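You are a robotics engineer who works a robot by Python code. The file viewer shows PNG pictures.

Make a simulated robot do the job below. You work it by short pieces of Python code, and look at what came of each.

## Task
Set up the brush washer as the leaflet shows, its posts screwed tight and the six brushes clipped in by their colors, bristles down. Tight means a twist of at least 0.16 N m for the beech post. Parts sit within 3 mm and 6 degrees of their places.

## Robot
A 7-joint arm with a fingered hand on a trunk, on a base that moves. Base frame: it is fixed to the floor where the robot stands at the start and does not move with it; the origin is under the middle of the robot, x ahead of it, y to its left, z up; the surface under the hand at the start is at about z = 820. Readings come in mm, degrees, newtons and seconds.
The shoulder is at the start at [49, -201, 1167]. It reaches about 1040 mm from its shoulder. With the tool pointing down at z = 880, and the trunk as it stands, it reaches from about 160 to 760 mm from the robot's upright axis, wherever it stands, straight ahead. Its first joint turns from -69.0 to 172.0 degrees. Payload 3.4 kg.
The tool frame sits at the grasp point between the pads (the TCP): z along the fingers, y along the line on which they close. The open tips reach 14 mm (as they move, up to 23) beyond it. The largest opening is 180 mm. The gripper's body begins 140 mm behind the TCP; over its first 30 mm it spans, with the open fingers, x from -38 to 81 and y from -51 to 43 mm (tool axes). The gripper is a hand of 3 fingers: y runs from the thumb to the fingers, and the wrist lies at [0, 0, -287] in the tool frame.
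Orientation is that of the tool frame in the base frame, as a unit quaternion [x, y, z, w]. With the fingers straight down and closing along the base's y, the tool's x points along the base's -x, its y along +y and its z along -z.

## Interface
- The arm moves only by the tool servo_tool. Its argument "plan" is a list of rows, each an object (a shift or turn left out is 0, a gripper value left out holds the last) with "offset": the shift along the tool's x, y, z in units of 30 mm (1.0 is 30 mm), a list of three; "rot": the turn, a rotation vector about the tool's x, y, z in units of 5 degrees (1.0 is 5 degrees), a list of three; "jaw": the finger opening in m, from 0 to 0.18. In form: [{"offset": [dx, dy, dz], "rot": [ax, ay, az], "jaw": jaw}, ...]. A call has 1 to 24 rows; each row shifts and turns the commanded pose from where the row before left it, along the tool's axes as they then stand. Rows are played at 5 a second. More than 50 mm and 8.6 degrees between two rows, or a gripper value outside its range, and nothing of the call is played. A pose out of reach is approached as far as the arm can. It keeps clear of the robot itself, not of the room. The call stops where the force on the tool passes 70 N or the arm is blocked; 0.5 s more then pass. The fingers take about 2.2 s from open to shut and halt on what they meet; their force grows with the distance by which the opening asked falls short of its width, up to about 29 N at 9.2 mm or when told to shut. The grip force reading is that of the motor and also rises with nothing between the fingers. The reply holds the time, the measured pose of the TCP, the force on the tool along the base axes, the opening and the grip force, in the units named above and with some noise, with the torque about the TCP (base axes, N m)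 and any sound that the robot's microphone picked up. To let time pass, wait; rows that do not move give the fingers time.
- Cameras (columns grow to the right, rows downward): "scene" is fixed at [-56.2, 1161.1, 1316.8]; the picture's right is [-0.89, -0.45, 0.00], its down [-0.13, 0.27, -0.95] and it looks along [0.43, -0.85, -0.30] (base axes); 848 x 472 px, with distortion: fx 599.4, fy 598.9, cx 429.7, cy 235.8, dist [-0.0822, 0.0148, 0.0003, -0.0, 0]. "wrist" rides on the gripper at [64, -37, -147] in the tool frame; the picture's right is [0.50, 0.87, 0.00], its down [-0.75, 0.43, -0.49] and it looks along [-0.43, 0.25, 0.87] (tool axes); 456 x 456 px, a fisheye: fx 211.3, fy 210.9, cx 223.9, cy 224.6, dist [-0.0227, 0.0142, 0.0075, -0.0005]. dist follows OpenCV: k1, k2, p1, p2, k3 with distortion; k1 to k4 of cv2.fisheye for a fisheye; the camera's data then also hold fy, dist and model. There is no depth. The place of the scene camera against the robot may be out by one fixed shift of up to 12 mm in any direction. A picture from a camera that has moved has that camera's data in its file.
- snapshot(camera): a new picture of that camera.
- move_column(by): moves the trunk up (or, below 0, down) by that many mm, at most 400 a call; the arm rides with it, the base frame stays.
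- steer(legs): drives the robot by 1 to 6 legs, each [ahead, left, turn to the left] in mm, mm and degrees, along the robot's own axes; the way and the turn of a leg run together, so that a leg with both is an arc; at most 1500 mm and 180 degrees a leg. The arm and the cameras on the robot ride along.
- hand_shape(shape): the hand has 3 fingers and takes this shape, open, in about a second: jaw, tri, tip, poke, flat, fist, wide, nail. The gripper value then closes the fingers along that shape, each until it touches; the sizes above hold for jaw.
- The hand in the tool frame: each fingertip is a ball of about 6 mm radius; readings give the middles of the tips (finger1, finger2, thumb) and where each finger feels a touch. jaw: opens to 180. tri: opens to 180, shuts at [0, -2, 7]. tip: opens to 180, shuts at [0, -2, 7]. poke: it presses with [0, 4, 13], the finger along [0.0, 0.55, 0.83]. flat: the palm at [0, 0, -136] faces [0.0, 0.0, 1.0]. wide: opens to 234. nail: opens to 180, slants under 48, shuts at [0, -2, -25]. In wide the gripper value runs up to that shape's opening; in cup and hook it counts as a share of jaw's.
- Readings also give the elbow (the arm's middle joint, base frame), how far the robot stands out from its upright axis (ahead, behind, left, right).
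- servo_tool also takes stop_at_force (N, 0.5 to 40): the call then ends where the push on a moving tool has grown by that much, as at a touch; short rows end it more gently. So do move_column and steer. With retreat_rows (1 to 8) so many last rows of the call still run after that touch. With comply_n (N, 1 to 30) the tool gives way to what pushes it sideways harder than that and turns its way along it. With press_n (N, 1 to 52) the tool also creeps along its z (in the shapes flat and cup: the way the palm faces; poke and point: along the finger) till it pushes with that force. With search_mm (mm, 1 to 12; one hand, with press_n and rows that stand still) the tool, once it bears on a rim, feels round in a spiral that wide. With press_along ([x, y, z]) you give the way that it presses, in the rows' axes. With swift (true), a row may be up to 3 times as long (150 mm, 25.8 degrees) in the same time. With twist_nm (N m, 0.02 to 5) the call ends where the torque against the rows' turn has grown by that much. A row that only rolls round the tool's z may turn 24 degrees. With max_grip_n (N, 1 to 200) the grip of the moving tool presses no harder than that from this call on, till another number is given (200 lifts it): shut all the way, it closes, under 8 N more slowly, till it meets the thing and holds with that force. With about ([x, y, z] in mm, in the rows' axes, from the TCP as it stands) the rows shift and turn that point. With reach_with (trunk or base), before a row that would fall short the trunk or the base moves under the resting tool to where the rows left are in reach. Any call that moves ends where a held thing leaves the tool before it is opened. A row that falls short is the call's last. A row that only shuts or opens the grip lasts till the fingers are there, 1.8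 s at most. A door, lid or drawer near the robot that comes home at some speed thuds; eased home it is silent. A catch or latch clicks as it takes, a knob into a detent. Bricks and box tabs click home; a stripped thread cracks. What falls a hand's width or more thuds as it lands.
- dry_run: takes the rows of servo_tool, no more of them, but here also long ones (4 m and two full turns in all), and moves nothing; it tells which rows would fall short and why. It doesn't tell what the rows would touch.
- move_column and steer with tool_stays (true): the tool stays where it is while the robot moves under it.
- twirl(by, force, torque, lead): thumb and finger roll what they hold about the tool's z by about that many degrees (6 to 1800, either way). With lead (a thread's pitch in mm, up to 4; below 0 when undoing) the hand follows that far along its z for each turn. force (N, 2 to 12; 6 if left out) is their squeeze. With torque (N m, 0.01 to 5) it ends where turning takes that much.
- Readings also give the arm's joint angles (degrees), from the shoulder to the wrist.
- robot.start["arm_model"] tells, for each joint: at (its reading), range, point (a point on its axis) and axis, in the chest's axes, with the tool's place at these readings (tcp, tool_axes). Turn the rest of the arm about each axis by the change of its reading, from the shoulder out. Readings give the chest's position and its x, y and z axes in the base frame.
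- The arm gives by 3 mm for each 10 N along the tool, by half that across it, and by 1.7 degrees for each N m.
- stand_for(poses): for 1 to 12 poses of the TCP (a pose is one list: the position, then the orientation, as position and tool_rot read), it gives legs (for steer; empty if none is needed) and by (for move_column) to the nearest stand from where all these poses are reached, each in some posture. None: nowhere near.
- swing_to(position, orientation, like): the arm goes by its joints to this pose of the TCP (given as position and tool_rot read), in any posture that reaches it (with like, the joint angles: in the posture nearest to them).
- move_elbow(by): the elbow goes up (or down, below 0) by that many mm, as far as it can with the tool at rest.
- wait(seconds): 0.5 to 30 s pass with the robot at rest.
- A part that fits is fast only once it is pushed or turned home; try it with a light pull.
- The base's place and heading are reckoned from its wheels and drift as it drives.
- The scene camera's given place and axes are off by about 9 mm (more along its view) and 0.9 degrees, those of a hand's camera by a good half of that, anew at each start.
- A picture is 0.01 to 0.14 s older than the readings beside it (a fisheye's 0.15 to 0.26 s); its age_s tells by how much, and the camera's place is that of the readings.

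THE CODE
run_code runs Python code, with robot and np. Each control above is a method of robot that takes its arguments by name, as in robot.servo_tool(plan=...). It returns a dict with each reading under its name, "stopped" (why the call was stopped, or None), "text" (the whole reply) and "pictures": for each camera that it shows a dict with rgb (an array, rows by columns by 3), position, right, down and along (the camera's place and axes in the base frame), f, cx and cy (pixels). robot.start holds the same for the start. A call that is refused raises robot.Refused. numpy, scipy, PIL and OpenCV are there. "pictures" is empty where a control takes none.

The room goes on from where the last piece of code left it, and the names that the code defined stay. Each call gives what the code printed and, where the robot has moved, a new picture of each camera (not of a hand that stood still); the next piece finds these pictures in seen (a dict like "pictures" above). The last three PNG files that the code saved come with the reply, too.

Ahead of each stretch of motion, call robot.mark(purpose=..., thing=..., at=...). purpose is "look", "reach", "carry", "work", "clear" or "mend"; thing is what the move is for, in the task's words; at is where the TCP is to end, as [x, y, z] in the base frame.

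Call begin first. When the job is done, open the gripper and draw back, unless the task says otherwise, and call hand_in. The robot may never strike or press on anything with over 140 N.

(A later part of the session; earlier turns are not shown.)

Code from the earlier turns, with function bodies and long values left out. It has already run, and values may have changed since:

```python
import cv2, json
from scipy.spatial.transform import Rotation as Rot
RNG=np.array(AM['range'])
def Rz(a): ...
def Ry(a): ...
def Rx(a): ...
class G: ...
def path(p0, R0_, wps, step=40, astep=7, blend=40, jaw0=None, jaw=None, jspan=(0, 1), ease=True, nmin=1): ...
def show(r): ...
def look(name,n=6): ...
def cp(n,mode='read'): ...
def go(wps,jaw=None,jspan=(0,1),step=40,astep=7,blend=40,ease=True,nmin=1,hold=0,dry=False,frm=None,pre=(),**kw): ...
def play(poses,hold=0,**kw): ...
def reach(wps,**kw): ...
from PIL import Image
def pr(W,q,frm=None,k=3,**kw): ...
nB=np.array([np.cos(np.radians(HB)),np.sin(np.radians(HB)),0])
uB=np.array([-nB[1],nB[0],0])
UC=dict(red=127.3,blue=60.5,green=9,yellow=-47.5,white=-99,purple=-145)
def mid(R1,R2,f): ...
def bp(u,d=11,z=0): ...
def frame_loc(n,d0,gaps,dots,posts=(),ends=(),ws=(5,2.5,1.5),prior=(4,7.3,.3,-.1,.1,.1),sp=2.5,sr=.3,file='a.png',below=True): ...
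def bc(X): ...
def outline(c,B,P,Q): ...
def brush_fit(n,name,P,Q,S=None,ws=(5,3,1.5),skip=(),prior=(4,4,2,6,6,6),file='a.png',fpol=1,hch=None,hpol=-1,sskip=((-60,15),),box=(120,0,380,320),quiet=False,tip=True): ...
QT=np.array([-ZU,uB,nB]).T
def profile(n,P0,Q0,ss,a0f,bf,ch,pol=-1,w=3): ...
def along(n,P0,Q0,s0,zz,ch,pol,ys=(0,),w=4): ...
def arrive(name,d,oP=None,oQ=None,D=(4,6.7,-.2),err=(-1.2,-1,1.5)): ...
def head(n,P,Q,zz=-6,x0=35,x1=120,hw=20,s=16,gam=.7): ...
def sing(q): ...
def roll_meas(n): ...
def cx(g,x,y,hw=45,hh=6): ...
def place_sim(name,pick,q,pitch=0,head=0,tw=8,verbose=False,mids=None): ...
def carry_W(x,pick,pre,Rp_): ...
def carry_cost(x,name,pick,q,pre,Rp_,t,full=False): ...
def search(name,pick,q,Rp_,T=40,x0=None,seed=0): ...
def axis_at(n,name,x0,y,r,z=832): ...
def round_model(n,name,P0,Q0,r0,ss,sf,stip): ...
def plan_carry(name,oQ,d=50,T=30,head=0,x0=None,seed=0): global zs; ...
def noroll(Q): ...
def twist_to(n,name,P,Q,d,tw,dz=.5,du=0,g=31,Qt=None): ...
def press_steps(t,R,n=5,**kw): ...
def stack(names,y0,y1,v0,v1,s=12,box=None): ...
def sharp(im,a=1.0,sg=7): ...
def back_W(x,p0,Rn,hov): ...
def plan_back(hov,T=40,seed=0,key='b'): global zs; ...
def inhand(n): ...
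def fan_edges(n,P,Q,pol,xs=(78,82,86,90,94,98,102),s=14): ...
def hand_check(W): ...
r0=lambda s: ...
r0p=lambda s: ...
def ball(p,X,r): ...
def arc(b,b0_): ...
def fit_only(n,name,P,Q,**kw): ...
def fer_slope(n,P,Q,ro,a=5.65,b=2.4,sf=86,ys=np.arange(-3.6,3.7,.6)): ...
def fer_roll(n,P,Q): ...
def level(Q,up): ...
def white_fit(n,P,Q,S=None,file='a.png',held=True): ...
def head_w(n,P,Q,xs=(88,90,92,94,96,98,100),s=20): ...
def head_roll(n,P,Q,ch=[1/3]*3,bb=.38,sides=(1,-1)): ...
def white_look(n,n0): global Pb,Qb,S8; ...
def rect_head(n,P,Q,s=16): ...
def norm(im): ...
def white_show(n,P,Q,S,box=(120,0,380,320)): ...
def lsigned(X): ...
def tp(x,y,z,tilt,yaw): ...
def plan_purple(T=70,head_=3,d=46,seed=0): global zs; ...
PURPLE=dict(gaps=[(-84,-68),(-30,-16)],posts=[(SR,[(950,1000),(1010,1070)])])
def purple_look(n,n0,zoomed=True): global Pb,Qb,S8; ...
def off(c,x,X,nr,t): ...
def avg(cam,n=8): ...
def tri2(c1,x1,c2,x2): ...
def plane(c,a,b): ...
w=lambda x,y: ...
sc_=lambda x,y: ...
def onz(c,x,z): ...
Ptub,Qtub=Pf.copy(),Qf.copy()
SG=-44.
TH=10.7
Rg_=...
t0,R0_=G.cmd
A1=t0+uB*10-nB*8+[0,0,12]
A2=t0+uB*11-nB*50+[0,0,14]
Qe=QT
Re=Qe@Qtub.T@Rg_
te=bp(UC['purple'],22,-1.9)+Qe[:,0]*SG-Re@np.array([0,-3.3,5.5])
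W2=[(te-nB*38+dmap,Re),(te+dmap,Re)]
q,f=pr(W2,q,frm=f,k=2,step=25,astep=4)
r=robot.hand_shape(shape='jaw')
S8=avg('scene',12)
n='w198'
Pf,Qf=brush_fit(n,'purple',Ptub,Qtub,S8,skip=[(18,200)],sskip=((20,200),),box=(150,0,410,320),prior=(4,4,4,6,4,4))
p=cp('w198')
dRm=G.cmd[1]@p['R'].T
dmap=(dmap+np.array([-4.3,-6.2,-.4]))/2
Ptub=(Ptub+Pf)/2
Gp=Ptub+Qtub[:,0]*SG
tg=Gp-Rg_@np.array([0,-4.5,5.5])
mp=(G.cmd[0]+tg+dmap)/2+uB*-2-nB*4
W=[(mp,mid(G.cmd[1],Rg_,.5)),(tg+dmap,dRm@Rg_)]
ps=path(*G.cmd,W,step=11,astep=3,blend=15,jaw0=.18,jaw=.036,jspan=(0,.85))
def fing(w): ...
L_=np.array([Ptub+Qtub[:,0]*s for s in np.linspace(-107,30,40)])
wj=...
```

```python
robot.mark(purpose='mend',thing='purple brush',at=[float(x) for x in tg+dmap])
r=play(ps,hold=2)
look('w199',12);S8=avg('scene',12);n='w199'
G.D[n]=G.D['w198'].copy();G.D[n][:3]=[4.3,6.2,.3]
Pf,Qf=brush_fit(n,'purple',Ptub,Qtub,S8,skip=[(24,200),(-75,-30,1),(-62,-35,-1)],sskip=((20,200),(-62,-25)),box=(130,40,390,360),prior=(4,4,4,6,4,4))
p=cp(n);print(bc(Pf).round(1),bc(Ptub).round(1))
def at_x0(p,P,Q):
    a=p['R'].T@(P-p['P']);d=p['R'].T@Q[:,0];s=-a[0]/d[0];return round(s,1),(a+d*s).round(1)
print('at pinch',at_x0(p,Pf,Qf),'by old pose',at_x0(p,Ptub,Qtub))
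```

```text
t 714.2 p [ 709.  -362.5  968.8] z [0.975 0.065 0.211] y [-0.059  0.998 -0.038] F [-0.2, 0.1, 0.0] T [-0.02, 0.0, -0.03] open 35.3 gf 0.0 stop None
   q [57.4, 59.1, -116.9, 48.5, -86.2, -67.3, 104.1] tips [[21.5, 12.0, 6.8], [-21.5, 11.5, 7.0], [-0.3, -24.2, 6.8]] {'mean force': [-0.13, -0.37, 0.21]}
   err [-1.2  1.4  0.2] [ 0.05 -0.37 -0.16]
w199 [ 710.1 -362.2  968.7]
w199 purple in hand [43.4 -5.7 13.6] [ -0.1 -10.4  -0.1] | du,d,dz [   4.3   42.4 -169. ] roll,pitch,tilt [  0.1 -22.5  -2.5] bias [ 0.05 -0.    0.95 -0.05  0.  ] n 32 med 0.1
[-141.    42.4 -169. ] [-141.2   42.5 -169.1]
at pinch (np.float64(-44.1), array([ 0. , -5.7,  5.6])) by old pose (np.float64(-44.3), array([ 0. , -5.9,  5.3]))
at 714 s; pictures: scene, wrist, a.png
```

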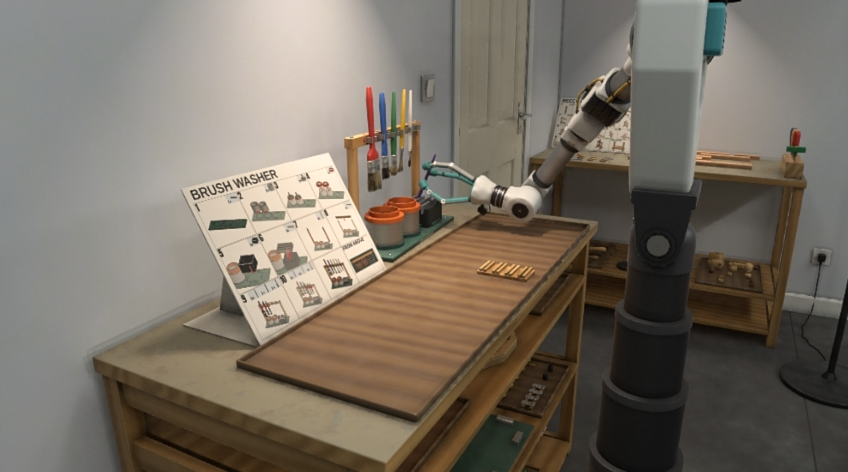

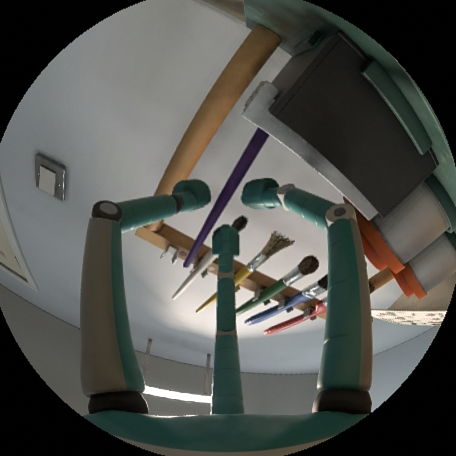

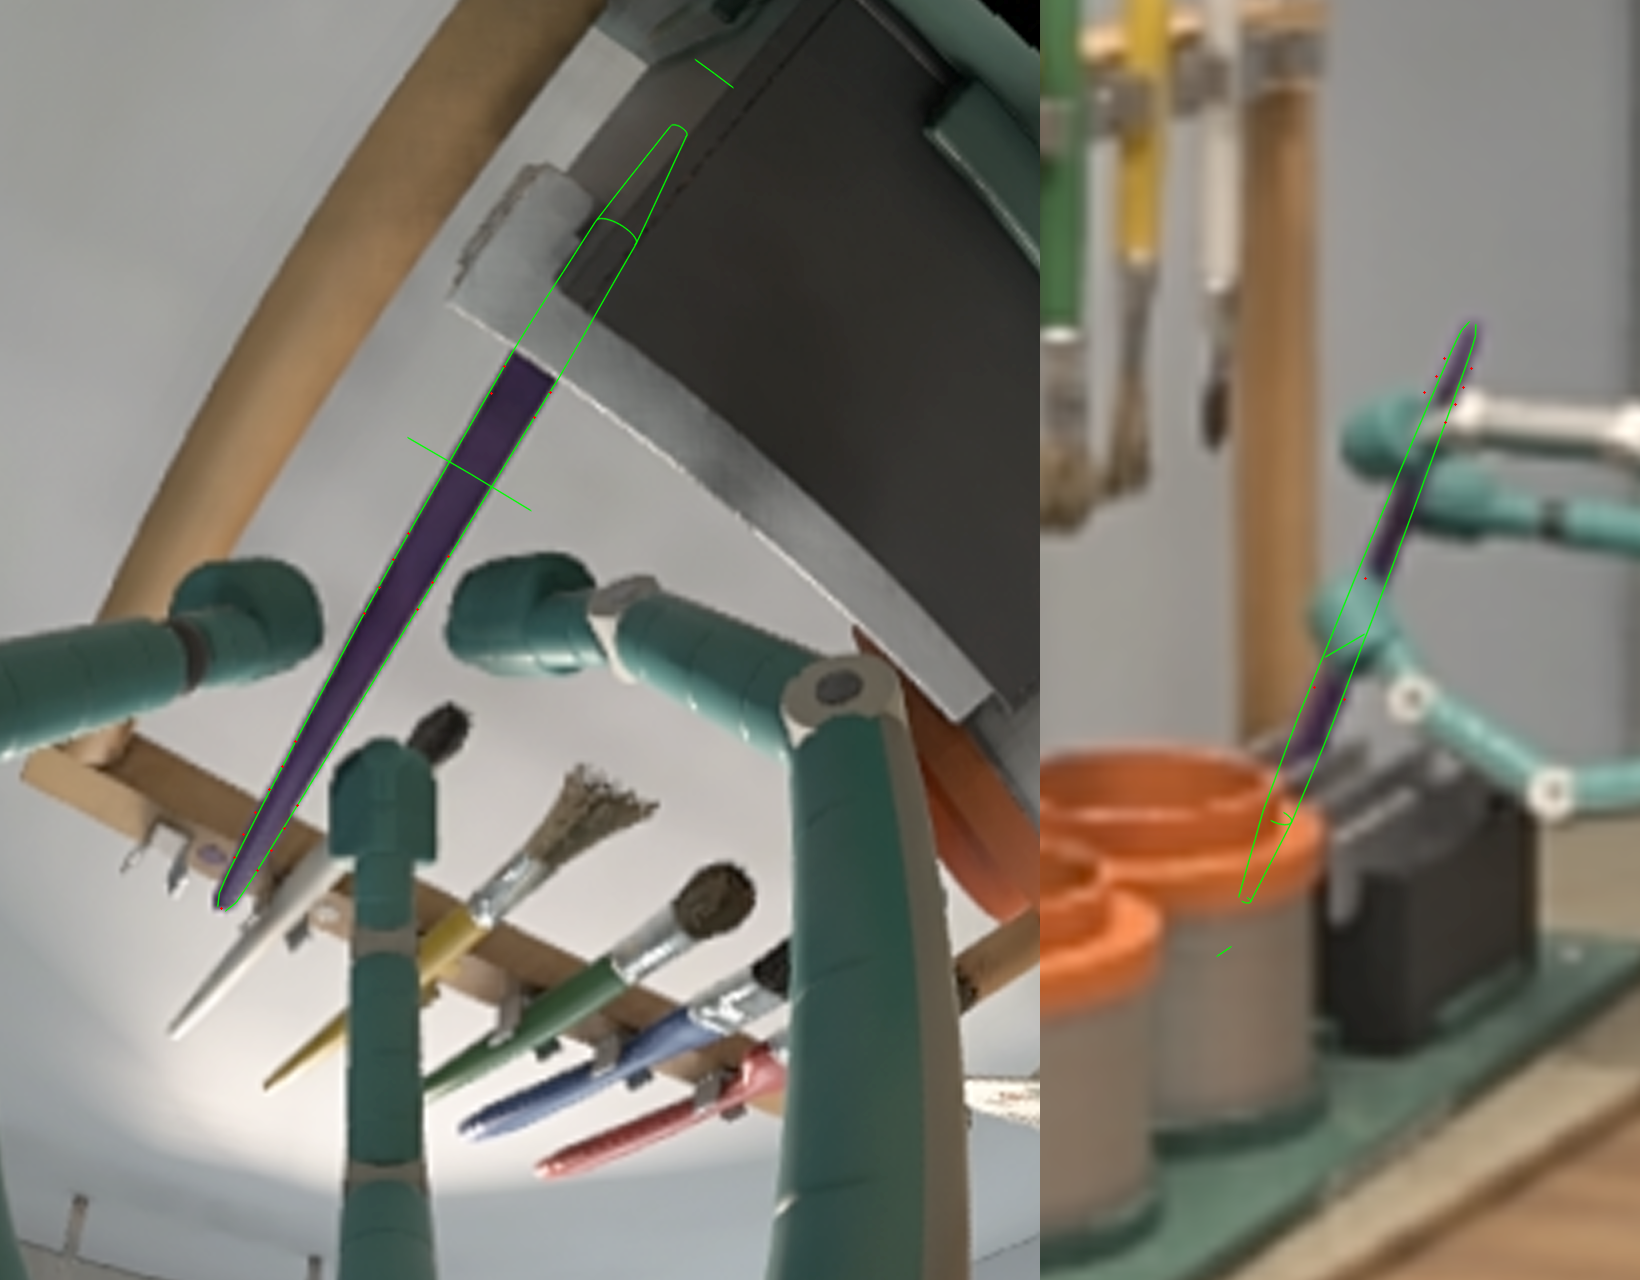

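```python
t0,R0_=G.cmd;t=t0+R0_@[0,-2.2,0]
robot.mark(purpose='mend',thing='purple brush',at=[float(x) for x in t])
r=play([(t0+R0_@[0,-1.4,0],R0_,.024),(t,R0_,.014),(t,R0_,0.)],hold=4,max_grip_n=11)
look('w200',12);S8=avg('scene',12);n='w200'
G.D[n]=G.D['w199'].copy()
Pb,Qb=brush_fit(n,'purple',Pf,Qf,S8,skip=[(24,200),(-85,-20,1),(-68,-30,-1)],sskip=((20,200),(-70,-15)),box=(130,40,390,360),prior=(3,3,3,6,4,4))
p=cp(n);print(bc(Pb).round(1),'at pinch',at_x0(p,Pb,Qb))
```

```text
t 716.7 p [ 711.1 -365.6  968.2] z [0.976 0.064 0.21 ] y [-0.057  0.998 -0.036] F [0.9, 0.3, -0.3] T [0.03, 0.01, 0.02] open 14.6 gf 11.2 stop None
   q [57.4, 59.0, -117.0, 47.9, -86.3, -67.2, 104.7] tips [[4.9, 5.2, 6.0], [-4.2, 3.7, 5.0], [-0.2, -10.7, 6.4]] {'mean force': [0.33, 0.35, 0.39], 'touch': [[4.1, 1.1, 5.1], [-4.6, 1.2, 3.2], [-0.6, -6.8, 5.0]]}
   err [ 0.8  0.5 -0.4] [ 0.14 -0.28 -0.24]
w200 [ 710.6 -364.2  968.4]
w200 purple in hand [43.1 -3.2 12.4] [ -0.2 -12.4  -0.4] | du,d,dz [   4.2   42.6 -169.5] roll,pitch,tilt [  0.1 -24.3  -2.9] bias [ 0.07  0.    1.05 -0.15  0.  ] n 26 med 0.14
[-141.1   42.6 -169.5] at pinch (np.float64(-44.1), array([ 0. , -2.9,  3. ]))
at 717 s; pictures: scene, wrist, a.png
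```

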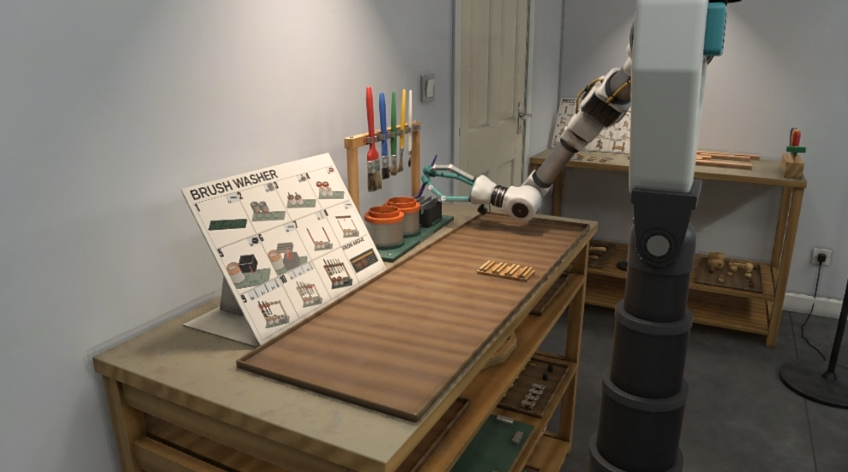

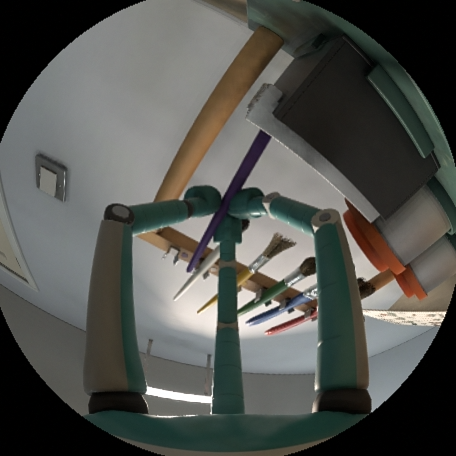

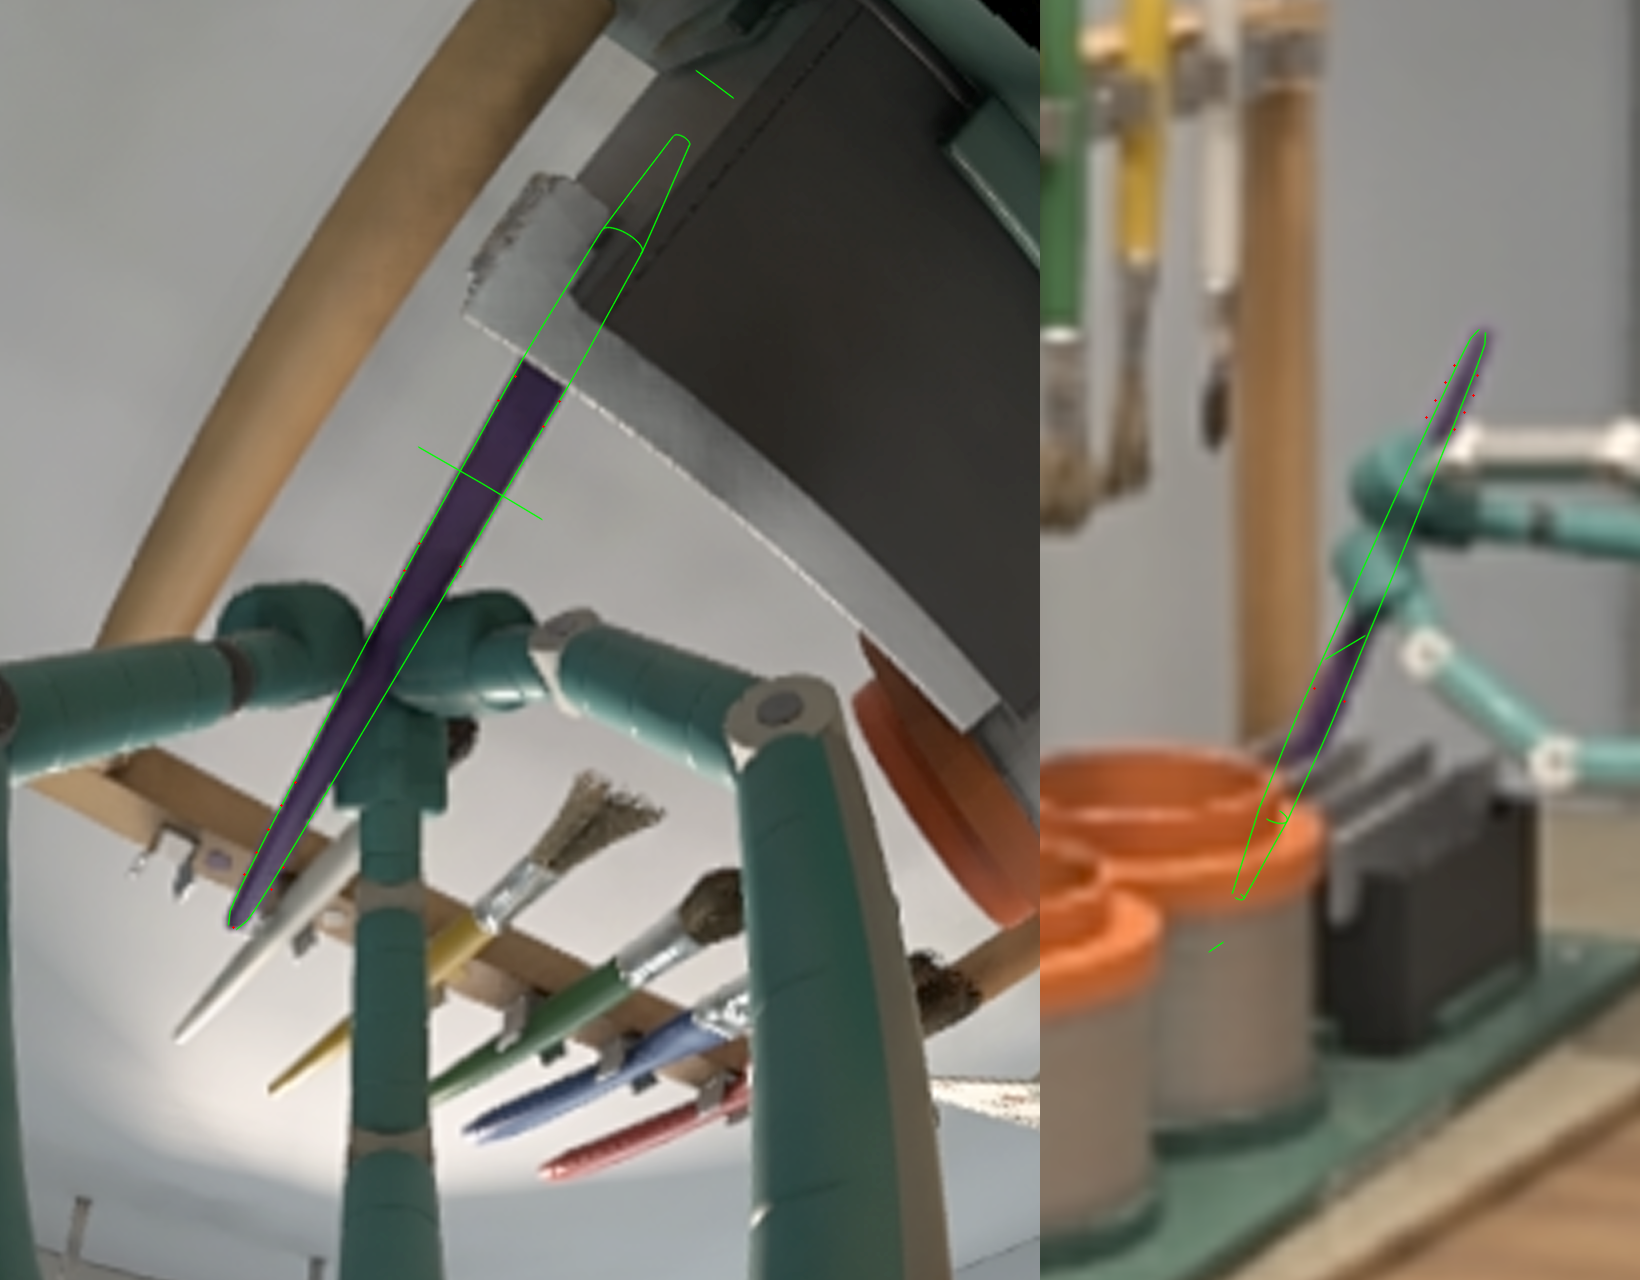

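```python
p=cp('w200');dmap=G.cmd[0]-p['P'];dRm=G.cmd[1]@p['R'].T;oP2,oQ2=G.oP.copy(),G.oQ.copy();print(dmap.round(1))
def hand_for(P,Q,dm=None):
    R_=Q@oQ2.T;return P-R_@oP2+(dmap if dm is None else dm),dRm@R_
M=Pb+Qb[:,0]*50;print('pivot',bc(M).round(1))
e0=np.degrees(Rot.from_matrix(QT.T@Qb).as_rotvec());print(e0)
def Qof(ph,f): return QT@Rot.from_rotvec(np.radians([e0[0]+(-4-e0[0])*f,-ph,e0[2]*(1-f)])).as_matrix()
W=[]
for lam,ph,f in((3,22,0),(9,19,0),(25,16,.1),(50,13.2,.25),(72,11,.4)):
    Q=Qof(ph,f);P=M-Q[:,0]*(50+lam);W.append(hand_for(P,Q));print(lam,'grip',bc(P+Q[:,0]*SG).round(),'tip',bc(P+Q[:,0]*103.3).round(),'top',bc(P-Q[:,0]*107).round())
W2=[]
for u,d,z,ph,f in((-143.5,56,-5,6,.7),(-145,53,33,1.5,.95),(-145.3,40,42.1,0,1)):
    Q=Qof(ph,f);P=bp(u,d,z)-Q[:,0]*SG;W2.append(hand_for(P,Q));print('grip',bc(P+Q[:,0]*SG).round(),'tip',bc(P+Q[:,0]*103.3).round(),'tool z',W2[-1][1][:,2].round(3),'heading',np.degrees(np.arctan2(*W2[-1][1][1::-1,2])).round(1))
q,f_=pr(W+W2,np.array(G.last['joint angles']),k=2,step=14,astep=3,blend=10);print(reach(W+W2))
```

```text
[-5.  -6.9 -0. ]
pivot [-143.6   22.  -215. ]
[  0.10921906 -24.3486692   -2.90316651]
3 grip [-139.   58. -125.] tip [-146.    3. -262.] top [-136.   82.  -67.]
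9 grip [-138.   55. -118.] tip [-146.    8. -257.] top [-135.   76.  -58.]
25 grip [-138.   55. -101.] tip [-145.   14. -242.] top [-136.   72.  -40.]
50 grip [-138.   55.  -75.] tip [-144.   21. -218.] top [-136.   69.  -14.]
72 grip [-139.   54.  -52.] tip [-143.   26. -197.] top [-137.   66.   10.]
grip [-144.   56.   -5.] tip [-145.   41. -151.] tool z [ 0.987  0.117 -0.114] heading 6.8
grip [-145.   53.   33.] tip [-145.   49. -114.] tool z [ 0.972  0.135 -0.191] heading 7.9
grip [-145.   40.   42.] tip [-145.   40. -105.] tool z [ 0.966  0.139 -0.217] heading 8.2
   [ 712. -366.  972.] [  58.   59. -118.   48.  -87.  -65.  106.]
   [ 716. -365.  989.] [  65.   65. -119.   57.  -90.  -56.  104.]
   [ 716. -365. 1016.] [  72.   70. -120.   63.  -94.  -48.  105.]
   [ 717. -366. 1042.] [  78.   74. -121.   68.  -99.  -41.  107.]
   [ 716. -368. 1068.] [  85.   77. -121.   72. -106.  -33.  111.]
   [ 715. -370. 1094.] [  94.   80. -122.   76. -116.  -25.  120.]
   [ 717. -371. 1121.] [ 106.   82. -127.   79. -134.  -16.  138.]
   [ 727. -371. 1139.] [ 120.   80. -138.   81. -149.  -11.  155.]
   [ 731. -371. 1142.] [ 122.   79. -139.   81. -150.  -11.  157.]
16 err 0.29 margin [48. 65.  8. 46. 14. 48. 15.] max step [ 9.  3.  6.  4. 11.  5. 12.]
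True
at 717 s; pictures: scene, wrist
```

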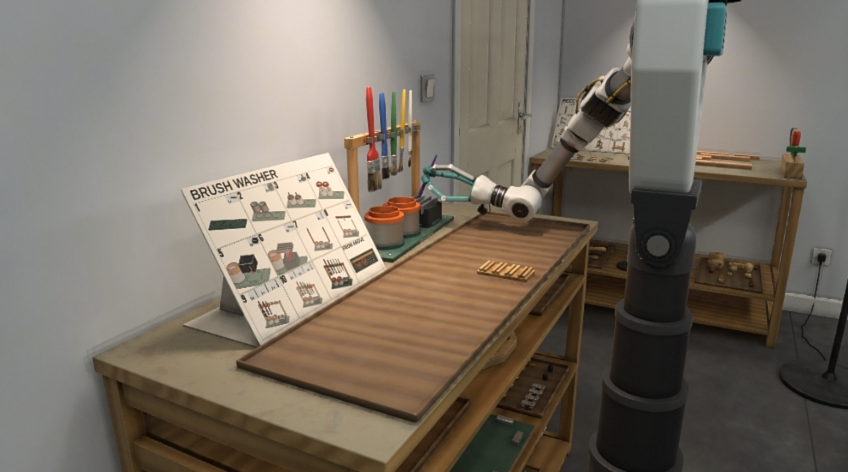

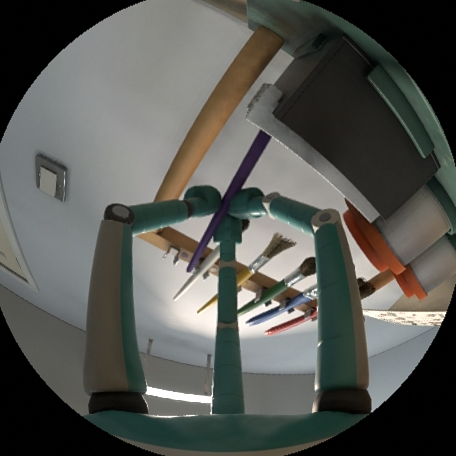

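```python
for ro in(-10,-16,-22,6,14):
    def Qof(ph,f): return QT@Ry(-ph)@Rz(e0[2]*(1-f))@Rx(ro*max(0,(f-.2)/.8))
    W=[]
    for lam,ph,f in((3,22,0),(9,19,0),(25,16,.1),(50,13.2,.25),(72,11,.4)):
        Q=Qof(ph,f);P=M-Q[:,0]*(50+lam);W.append(hand_for(P,Q))
    W2=[]
    for u,d,z,ph,f in((-143.5,56,-5,6,.7),(-145,53,33,1.5,.95),(-145.3,40,42.1,0,1),(-145.3,22,42.1,0,1)):
        Q=Qof(ph,f);P=bp(u,d,z)-Q[:,0]*SG;W2.append(hand_for(P,Q))
    print(ro,'heading',np.degrees(np.arctan2(*W2[-1][1][1::-1,2])).round(1),'start turn',np.degrees(Rot.from_matrix(W[0][1]@G.cmd[1].T).as_rotvec()).round(1))
    q,f_=pr(W+W2,np.array(G.last['joint angles']),k=99,step=14,astep=3,blend=10)
```

```text
-10 heading 14.2 start turn [-0.   2.3 -0.5]
   [ 712. -366.  972.] [  58.   59. -118.   48.  -87.  -65.  106.]
   [ 749. -370. 1142.] [ 117.   74. -138.   72. -154.  -22.  163.]
17 err 0.23 margin [50. 67.  7. 46.  9. 48.  9.] max step [ 8.  3.  5.  5. 10.  5. 11.]
-16 heading 20.2 start turn [-0.   2.3 -0.5]
   [ 712. -366.  972.] [  58.   59. -118.   48.  -87.  -65.  106.]
   [ 749. -371. 1142.] [ 115.   71. -139.   64. -155.  -33.  165.]
17 err 0.27 margin [52. 69.  6. 46.  8. 48.  7.] max step [6. 3. 4. 5. 9. 5. 9.]
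-22 heading 26.2 start turn [-0.   2.3 -0.5]
   [ 712. -366.  972.] [  58.   59. -118.   48.  -87.  -65.  106.]
   [ 749. -371. 1142.] [ 111.   67. -139.   55. -154.  -45.  166.]
17 err 0.22 margin [56. 71.  7. 46.  9. 48.  6.] max step [6. 3. 3. 5. 8. 5. 8.]
6 heading -1.8 start turn [-0.   2.3 -0.5]
   [ 712. -366.  972.] [  58.   59. -118.   48.  -87.  -65.  106.]
   [ 750. -369. 1142.] [  91.   80. -113.   80.  -79.   -8.   84.]
17 err 0.28 margin [79. 63. 28. 46. 71. 48. 66.] max step [4. 3. 1. 5. 5. 5. 5.]
14 heading -9.8 start turn [-0.   2.3 -0.5]
   [ 712. -366.  972.] [  58.   59. -118.   48.  -87.  -65.  106.]
   [ 750. -369. 1142.] [  89.   79. -116.   90.  -33.  -24.   41.]
17 err 0.3 margin [81. 64. 28. 46. 73. 48. 66.] max step [ 4.  3.  1.  5. 11.  5. 11.]
at 717 s; pictures: none, as the robot has not moved
```

```python
def Qof(ph,f): return QT@Ry(-ph)@Rz(e0[2]*(1-f))@Rx(-1*f)
W=[]
for lam,ph,f in((3,22,0),(9,19,0),(25,16,.15),(50,13.2,.4),(70,11,.6)):
    Q=Qof(ph,f);P=M-Q[:,0]*(50+lam);W.append(hand_for(P,Q))
Q=Qof(4,1);P=bp(-143.5,55,-33)-Q[:,0]*SG;W.append(hand_for(P,Q))
q,f_=pr(W,np.array(G.last['joint angles']),k=99,step=14,astep=3,blend=6)
W2=[hand_for(bp(-145.3,d,-1.9)-[0,0,75],Qof(0,1)) for d in(40,22)]
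pr(W2,q,frm=f_,k=99,step=14,astep=3,blend=6)
ps=[(W[0][0],W[0][1],None),((W[0][0]+W[1][0])/2,mid(W[0][1],W[1][1],.5),None),(W[1][0],W[1][1],None)]+path(*W[1],W[2:],step=11,astep=2.6,blend=6)
print(len(ps))
robot.mark(purpose='mend',thing='purple brush',at=[float(x) for x in W[-1][0]])
r=play(ps,hold=1,stop_at_force=5)
look('w201',12);S8=avg('scene',12);n='w201'
frame_loc(n,G.D['w198'],[(-190,-168),(-24,-16)],[],posts=PURPLE['posts'],ends=(),file=None,sp=1.2);p=cp(n)
PSK=dict(skip=[(-85,-20,1),(-68,-30,-1)],sskip=((-70,-15),),box=(130,60,390,380))
Pb,Qb=brush_fit(n,'purple',p['P']+p['R']@oP2,p['R']@oQ2,S8,prior=(3,3,3,6,4,4),**PSK)
print('at pinch',at_x0(p,Pb,Qb))
```

```text
[ 712. -366.  971.] [  58.   59. -118.   48.  -87.  -65.  106.]
   [ 716. -370. 1066.] [  89.   79. -121.   75. -110.  -25.  116.]
11 err 0.26 margin [81. 68. 26. 46. 54. 48. 56.] max step [4. 3. 1. 4. 4. 6. 3.]
   [ 721. -370. 1066.] [  91.   78. -122.   74. -112.  -23.  118.]
   [ 749. -370. 1067.] [  95.   74. -124.   71. -118.  -19.  126.]
5 err 0.28 margin [75. 68. 23. 69. 46. 90. 46.] max step [3. 1. 1. 1. 4. 3. 5.]
13
t 718.5 p [ 716.1 -364.7  989.7] z [0.994 0.061 0.095] y [-0.058  0.998 -0.034] F [-0.5, -0.2, -0.6] T [0.02, -0.02, 0.0] open 3.4 gf 11.0 stop stopped in row 5: the held thing left the tool; the commanded pose is now the measured one
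   q [65.3, 65.9, -117.9, 59.1, -89.6, -55.9, 101.7] tips [[4.3, 1.1, 7.0], [-3.8, 1.3, 7.4], [-0.1, -7.6, 6.1]] {}
   err [0. 0. 0.] [0. 0. 0.]
w201 [ 718.8 -364.6  989.9]
w201 D [ 3.57  5.57  0.77 -0.08  0.02  0.12 -0.05  0.01] 7 17 0 med 0.15 dots []
w201 purple in hand [37.5 -2.8  5.4] [  4.5 -13.9  -2.9] | du,d,dz [   4.3   48.9 -144.9] roll,pitch,tilt [  4.9 -19.3  -4.8] bias [-0.06 -0.    0.24 -1.85  0.  ] n 38 med 0.22
at pinch (np.float64(-38.7), array([ 0. , -0.5, -3.8]))
at 718 s; pictures: scene, wrist, a.png
```

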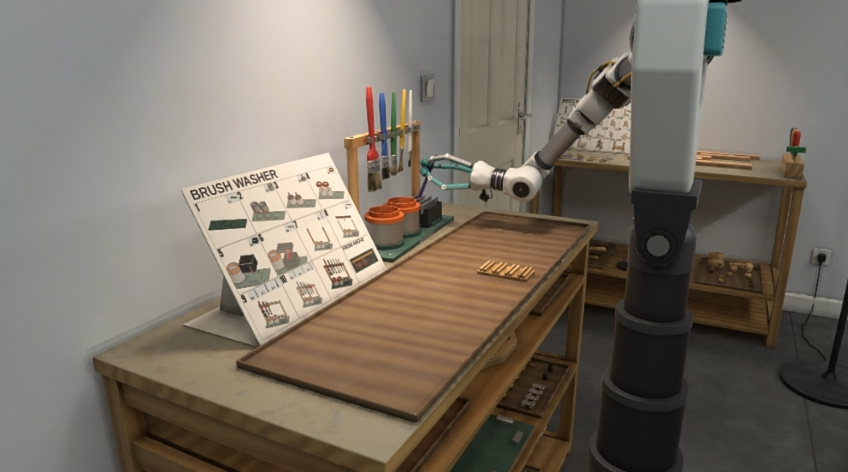

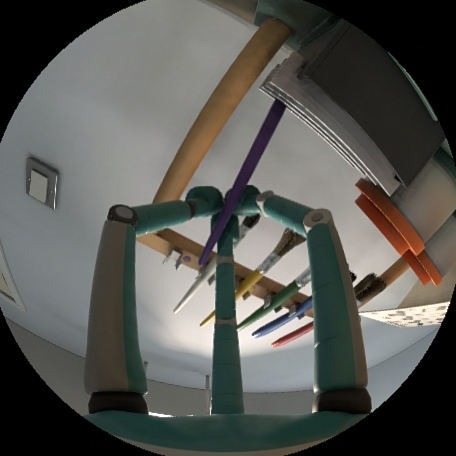

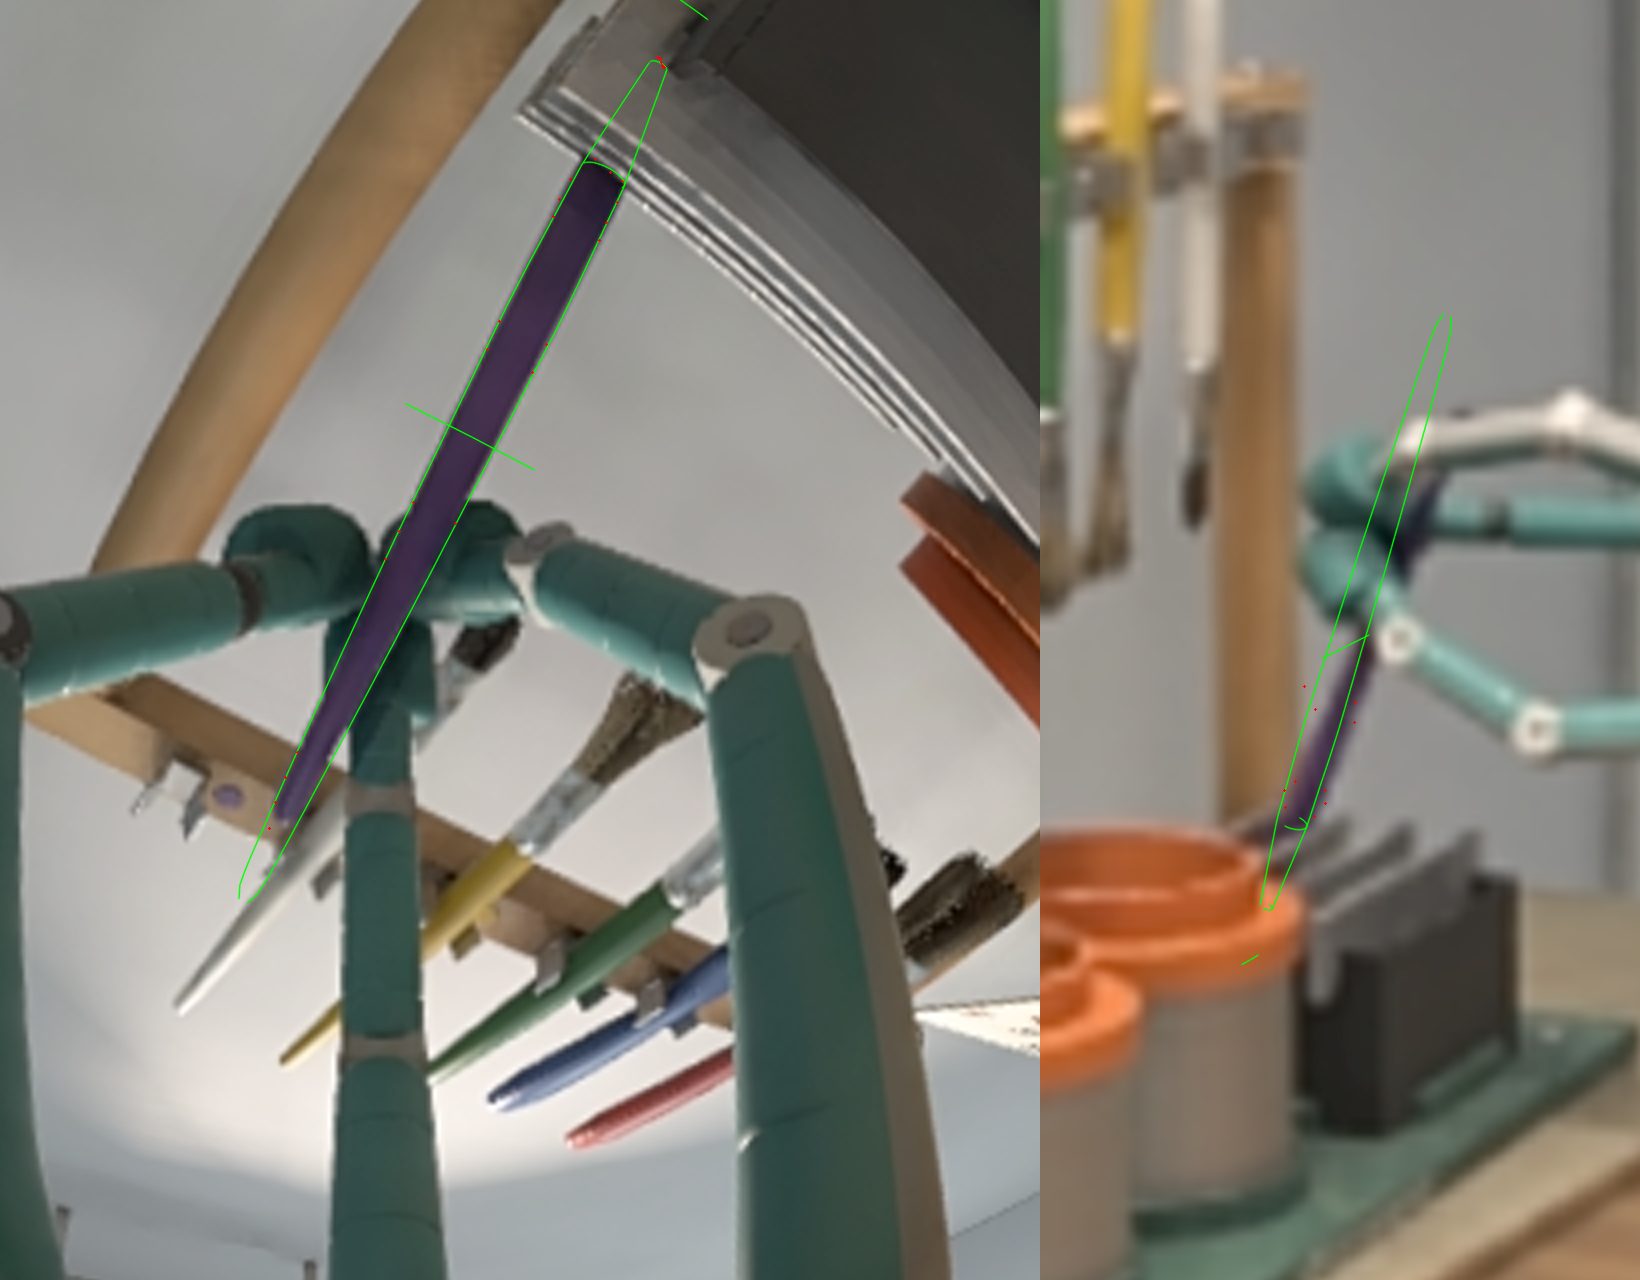

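```python
look('w202',20);S30=avg('scene',30);n='w202';G.D[n]=G.D['w201'].copy();p=cp(n)
Pf,Qf=brush_fit(n,'purple',Ptub,Qtub,S30,skip=[(30,200),(-80,-66,1)],sskip=((20,200),(-115,-35)),box=(130,60,390,380),prior=(3,3,3,6,4,4))
print(bc(Pf).round(1),bc(Ptub).round(1),'at pinch',at_x0(p,Pf,Qf))
for s in(-107,-44,0,36,103): print(s,bc(Pf+Qf[:,0]*s).round(1),(p['R'].T@(Pf+Qf[:,0]*s-p['P'])).round(1))
Image.fromarray(np.concatenate([cv2.resize(G.pics[n_]['rgb'][30:130,230:330],None,fx=7.5,fy=7.5,interpolation=cv2.INTER_CUBIC) for n_ in('w198','w202')],1)).save('b.png')
```

```text
w202 [ 718.8 -364.6  989.9]
w202 purple in hand [63.5 -4.8 10. ] [  1.5 -18.6  -2.2] | du,d,dz [   1.3   41.9 -170.2] roll,pitch,tilt [  1.8 -24.   -4.2] bias [ 0.05  0.   -0.14 -0.68  0.  ] n 45 med 0.07
[-144.    41.9 -170.2] [-141.2   42.5 -169.1] at pinch (np.float64(-67.0), array([  0. ,  -2.1, -11.3]))
-107 [-135.7   85.2  -72.7] [-37.9  -0.4 -24. ]
-44 [-140.6   59.7 -130.1] [21.8 -3.  -4. ]
0 [-144.    41.9 -170.2] [63.5 -4.8 10. ]
36 [-146.8   27.3 -203. ] [97.6 -6.3 21.4]
103 [-152.1    0.2 -264. ] [161.   -9.1  42.7]
at 718 s; pictures: a.png, b.png
```

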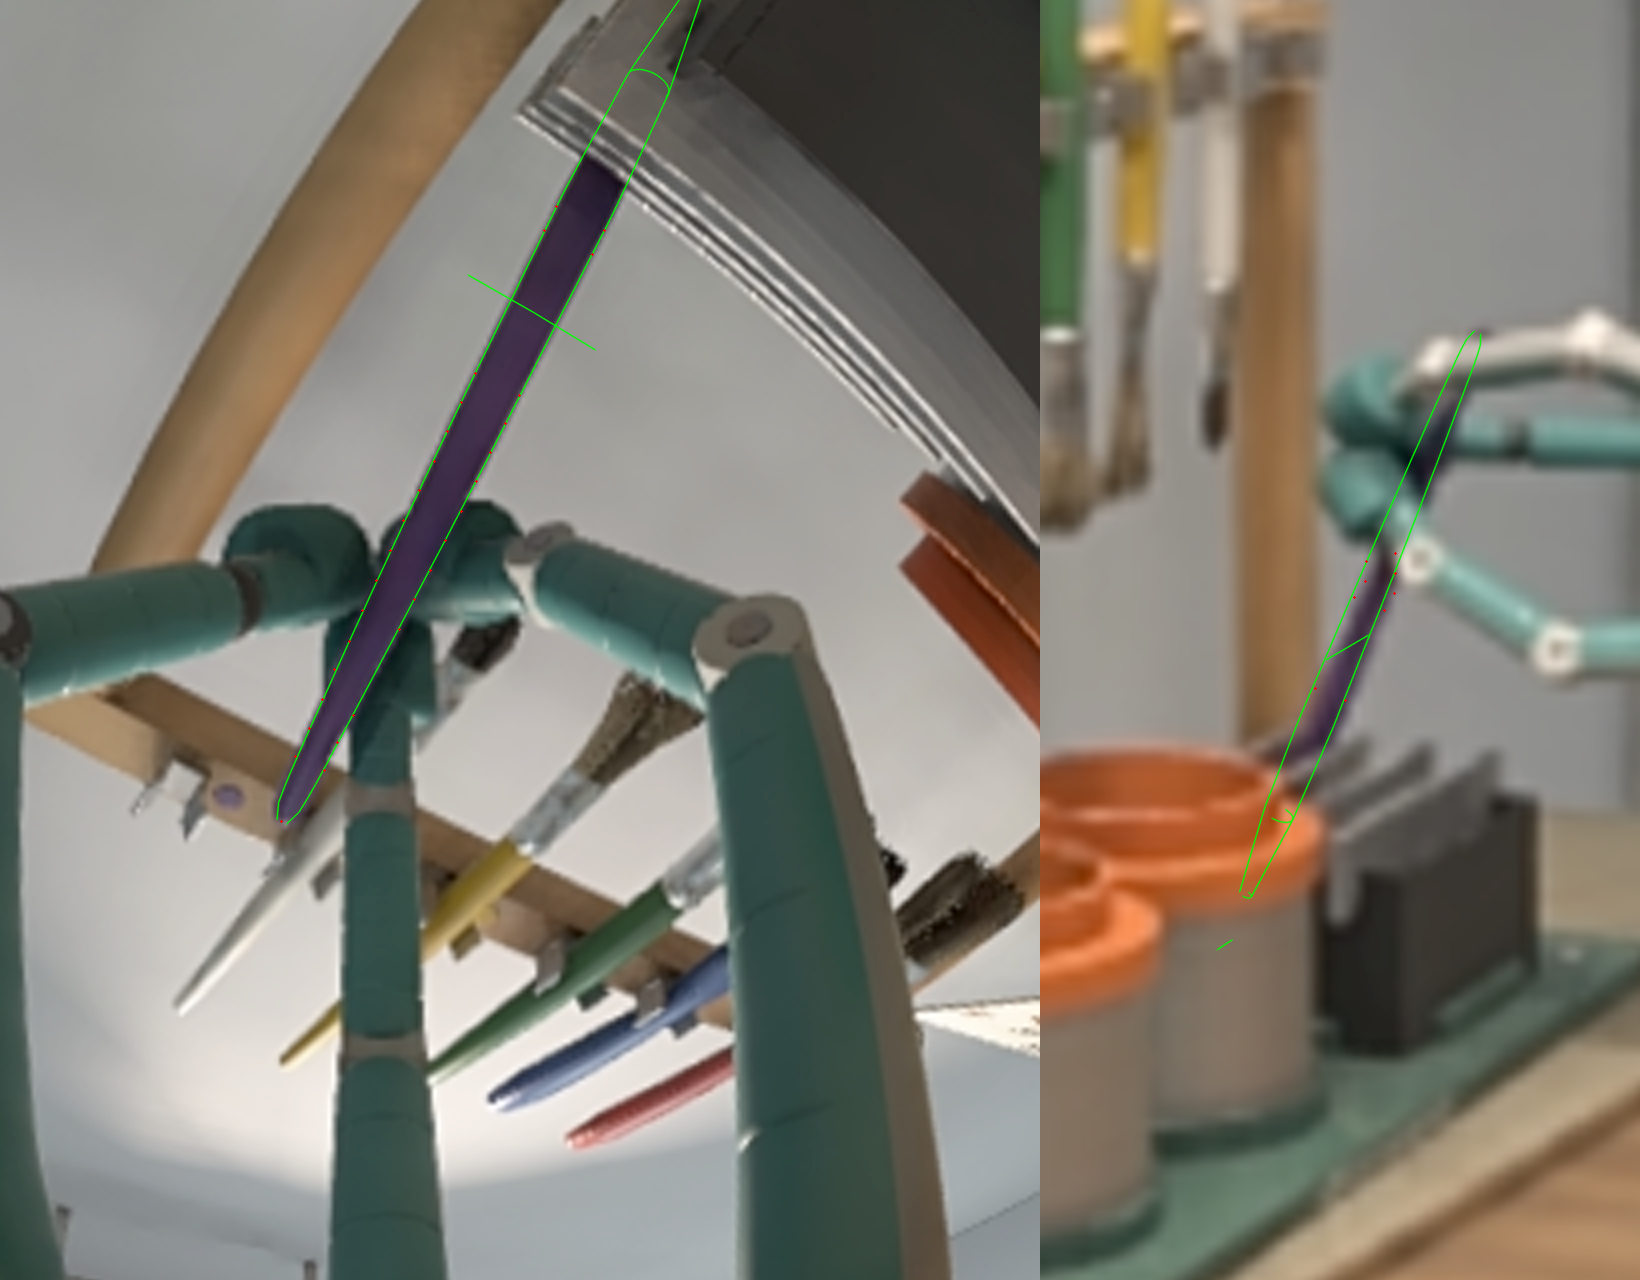

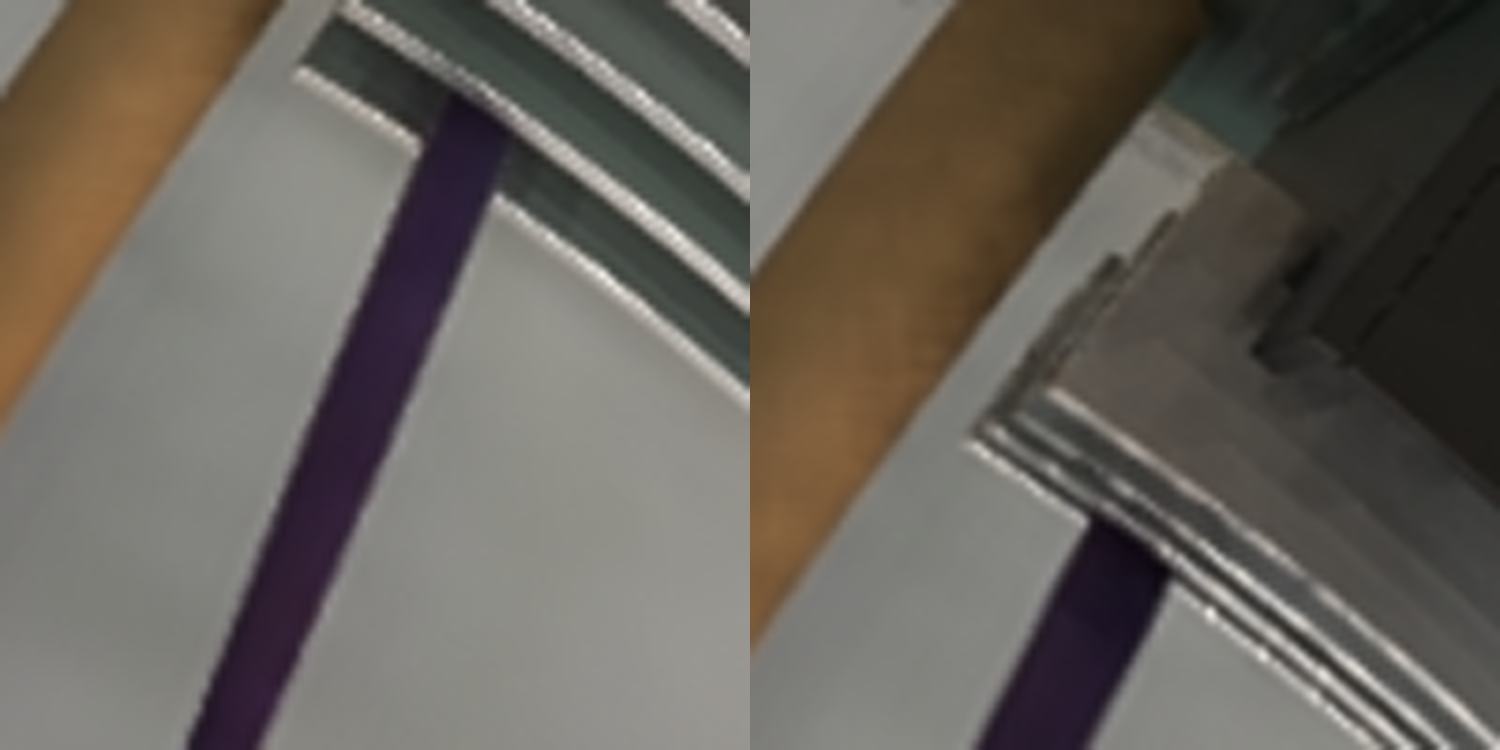

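```python
Ptub,Qtub=Pf.copy(),Qf.copy();Gp=Ptub+Qtub[:,0]*SG
Qh=QT@Ry(-24)@Rz(-4.2)@Rx(0.)
print(np.degrees(np.arccos(Qh[:,0]@Qtub[:,0])).round(2))
Rg_=Qh@Ry(11.7);print(Rg_[:,2].round(3),Rg_[:,1].round(3))
dmap=np.array([-4.3,-6.2,-.3]);tg=Gp-Rg_@np.array([0,-3.6,7.2])
t0,R0_=G.cmd
ps=[(t0,R0_,.018),(t0+R0_@[1,0,-1],R0_,.032)]+path(t0+R0_@[1,0,-1],R0_,[(tg+dmap,Rg_)],step=7,astep=2.2,jaw0=.032,jaw=.032)
print(tg+dmap,len(ps))
robot.mark(purpose='mend',thing='purple brush',at=[float(x) for x in tg+dmap])
r=play(ps,hold=3)
look('w203',20);S8=avg('scene',20);n='w203'
G.D[n]=G.D['w199'].copy()
Pf,Qf=brush_fit(n,'purple',Ptub,Qtub,S8,skip=[(24,200),(-75,-30,1),(-62,-35,-1)],sskip=((20,200),(-62,-25)),box=(130,40,390,360),prior=(4,4,4,6,4,4))
p=cp(n);print(bc(Pf).round(1),bc(Ptub).round(1));print('at pinch',at_x0(p,Pf,Qf),'by old pose',at_x0(p,Ptub,Qtub))
```

```text
0.27
[0.975 0.055 0.214] [-0.042  0.997 -0.067]
[ 708.00581086 -366.3888028   966.6180856 ] 7
t 721.0 p [ 708.9 -366.3  966.6] z [0.975 0.06  0.216] y [-0.047  0.997 -0.068] F [0.0, -1.0, 0.3] T [0.01, -0.01, 0.01] open 30.6 gf 0.2 stop None
   q [56.2, 58.9, -115.7, 47.6, -86.3, -67.6, 102.6] tips [[18.7, 11.2, 7.4], [-19.4, 10.6, 7.2], [0.4, -22.0, 6.8]] {'mean force': [0.3, -0.05, 0.27]}
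   err [ 0.9  0.1 -0. ] [-0.04 -0.14  0.28]
w203 [ 708.3 -366.9  965. ]
w203 purple in hand [42.  -3.4 15.6] [  1.2 -12.5   0.2] | du,d,dz [   1.    41.8 -169.9] roll,pitch,tilt [  1.7 -24.9  -4. ] bias [ 0.1  -0.    0.85  0.03  0.  ] n 31 med 0.15
[-144.3   41.8 -169.9] [-144.    41.9 -170.2]
at pinch (np.float64(-43.0), array([ 0. , -3.4,  6.4])) by old pose (np.float64(-43.1), array([ 0. , -3. ,  6.8]))
at 721 s; pictures: scene, wrist, a.png
```

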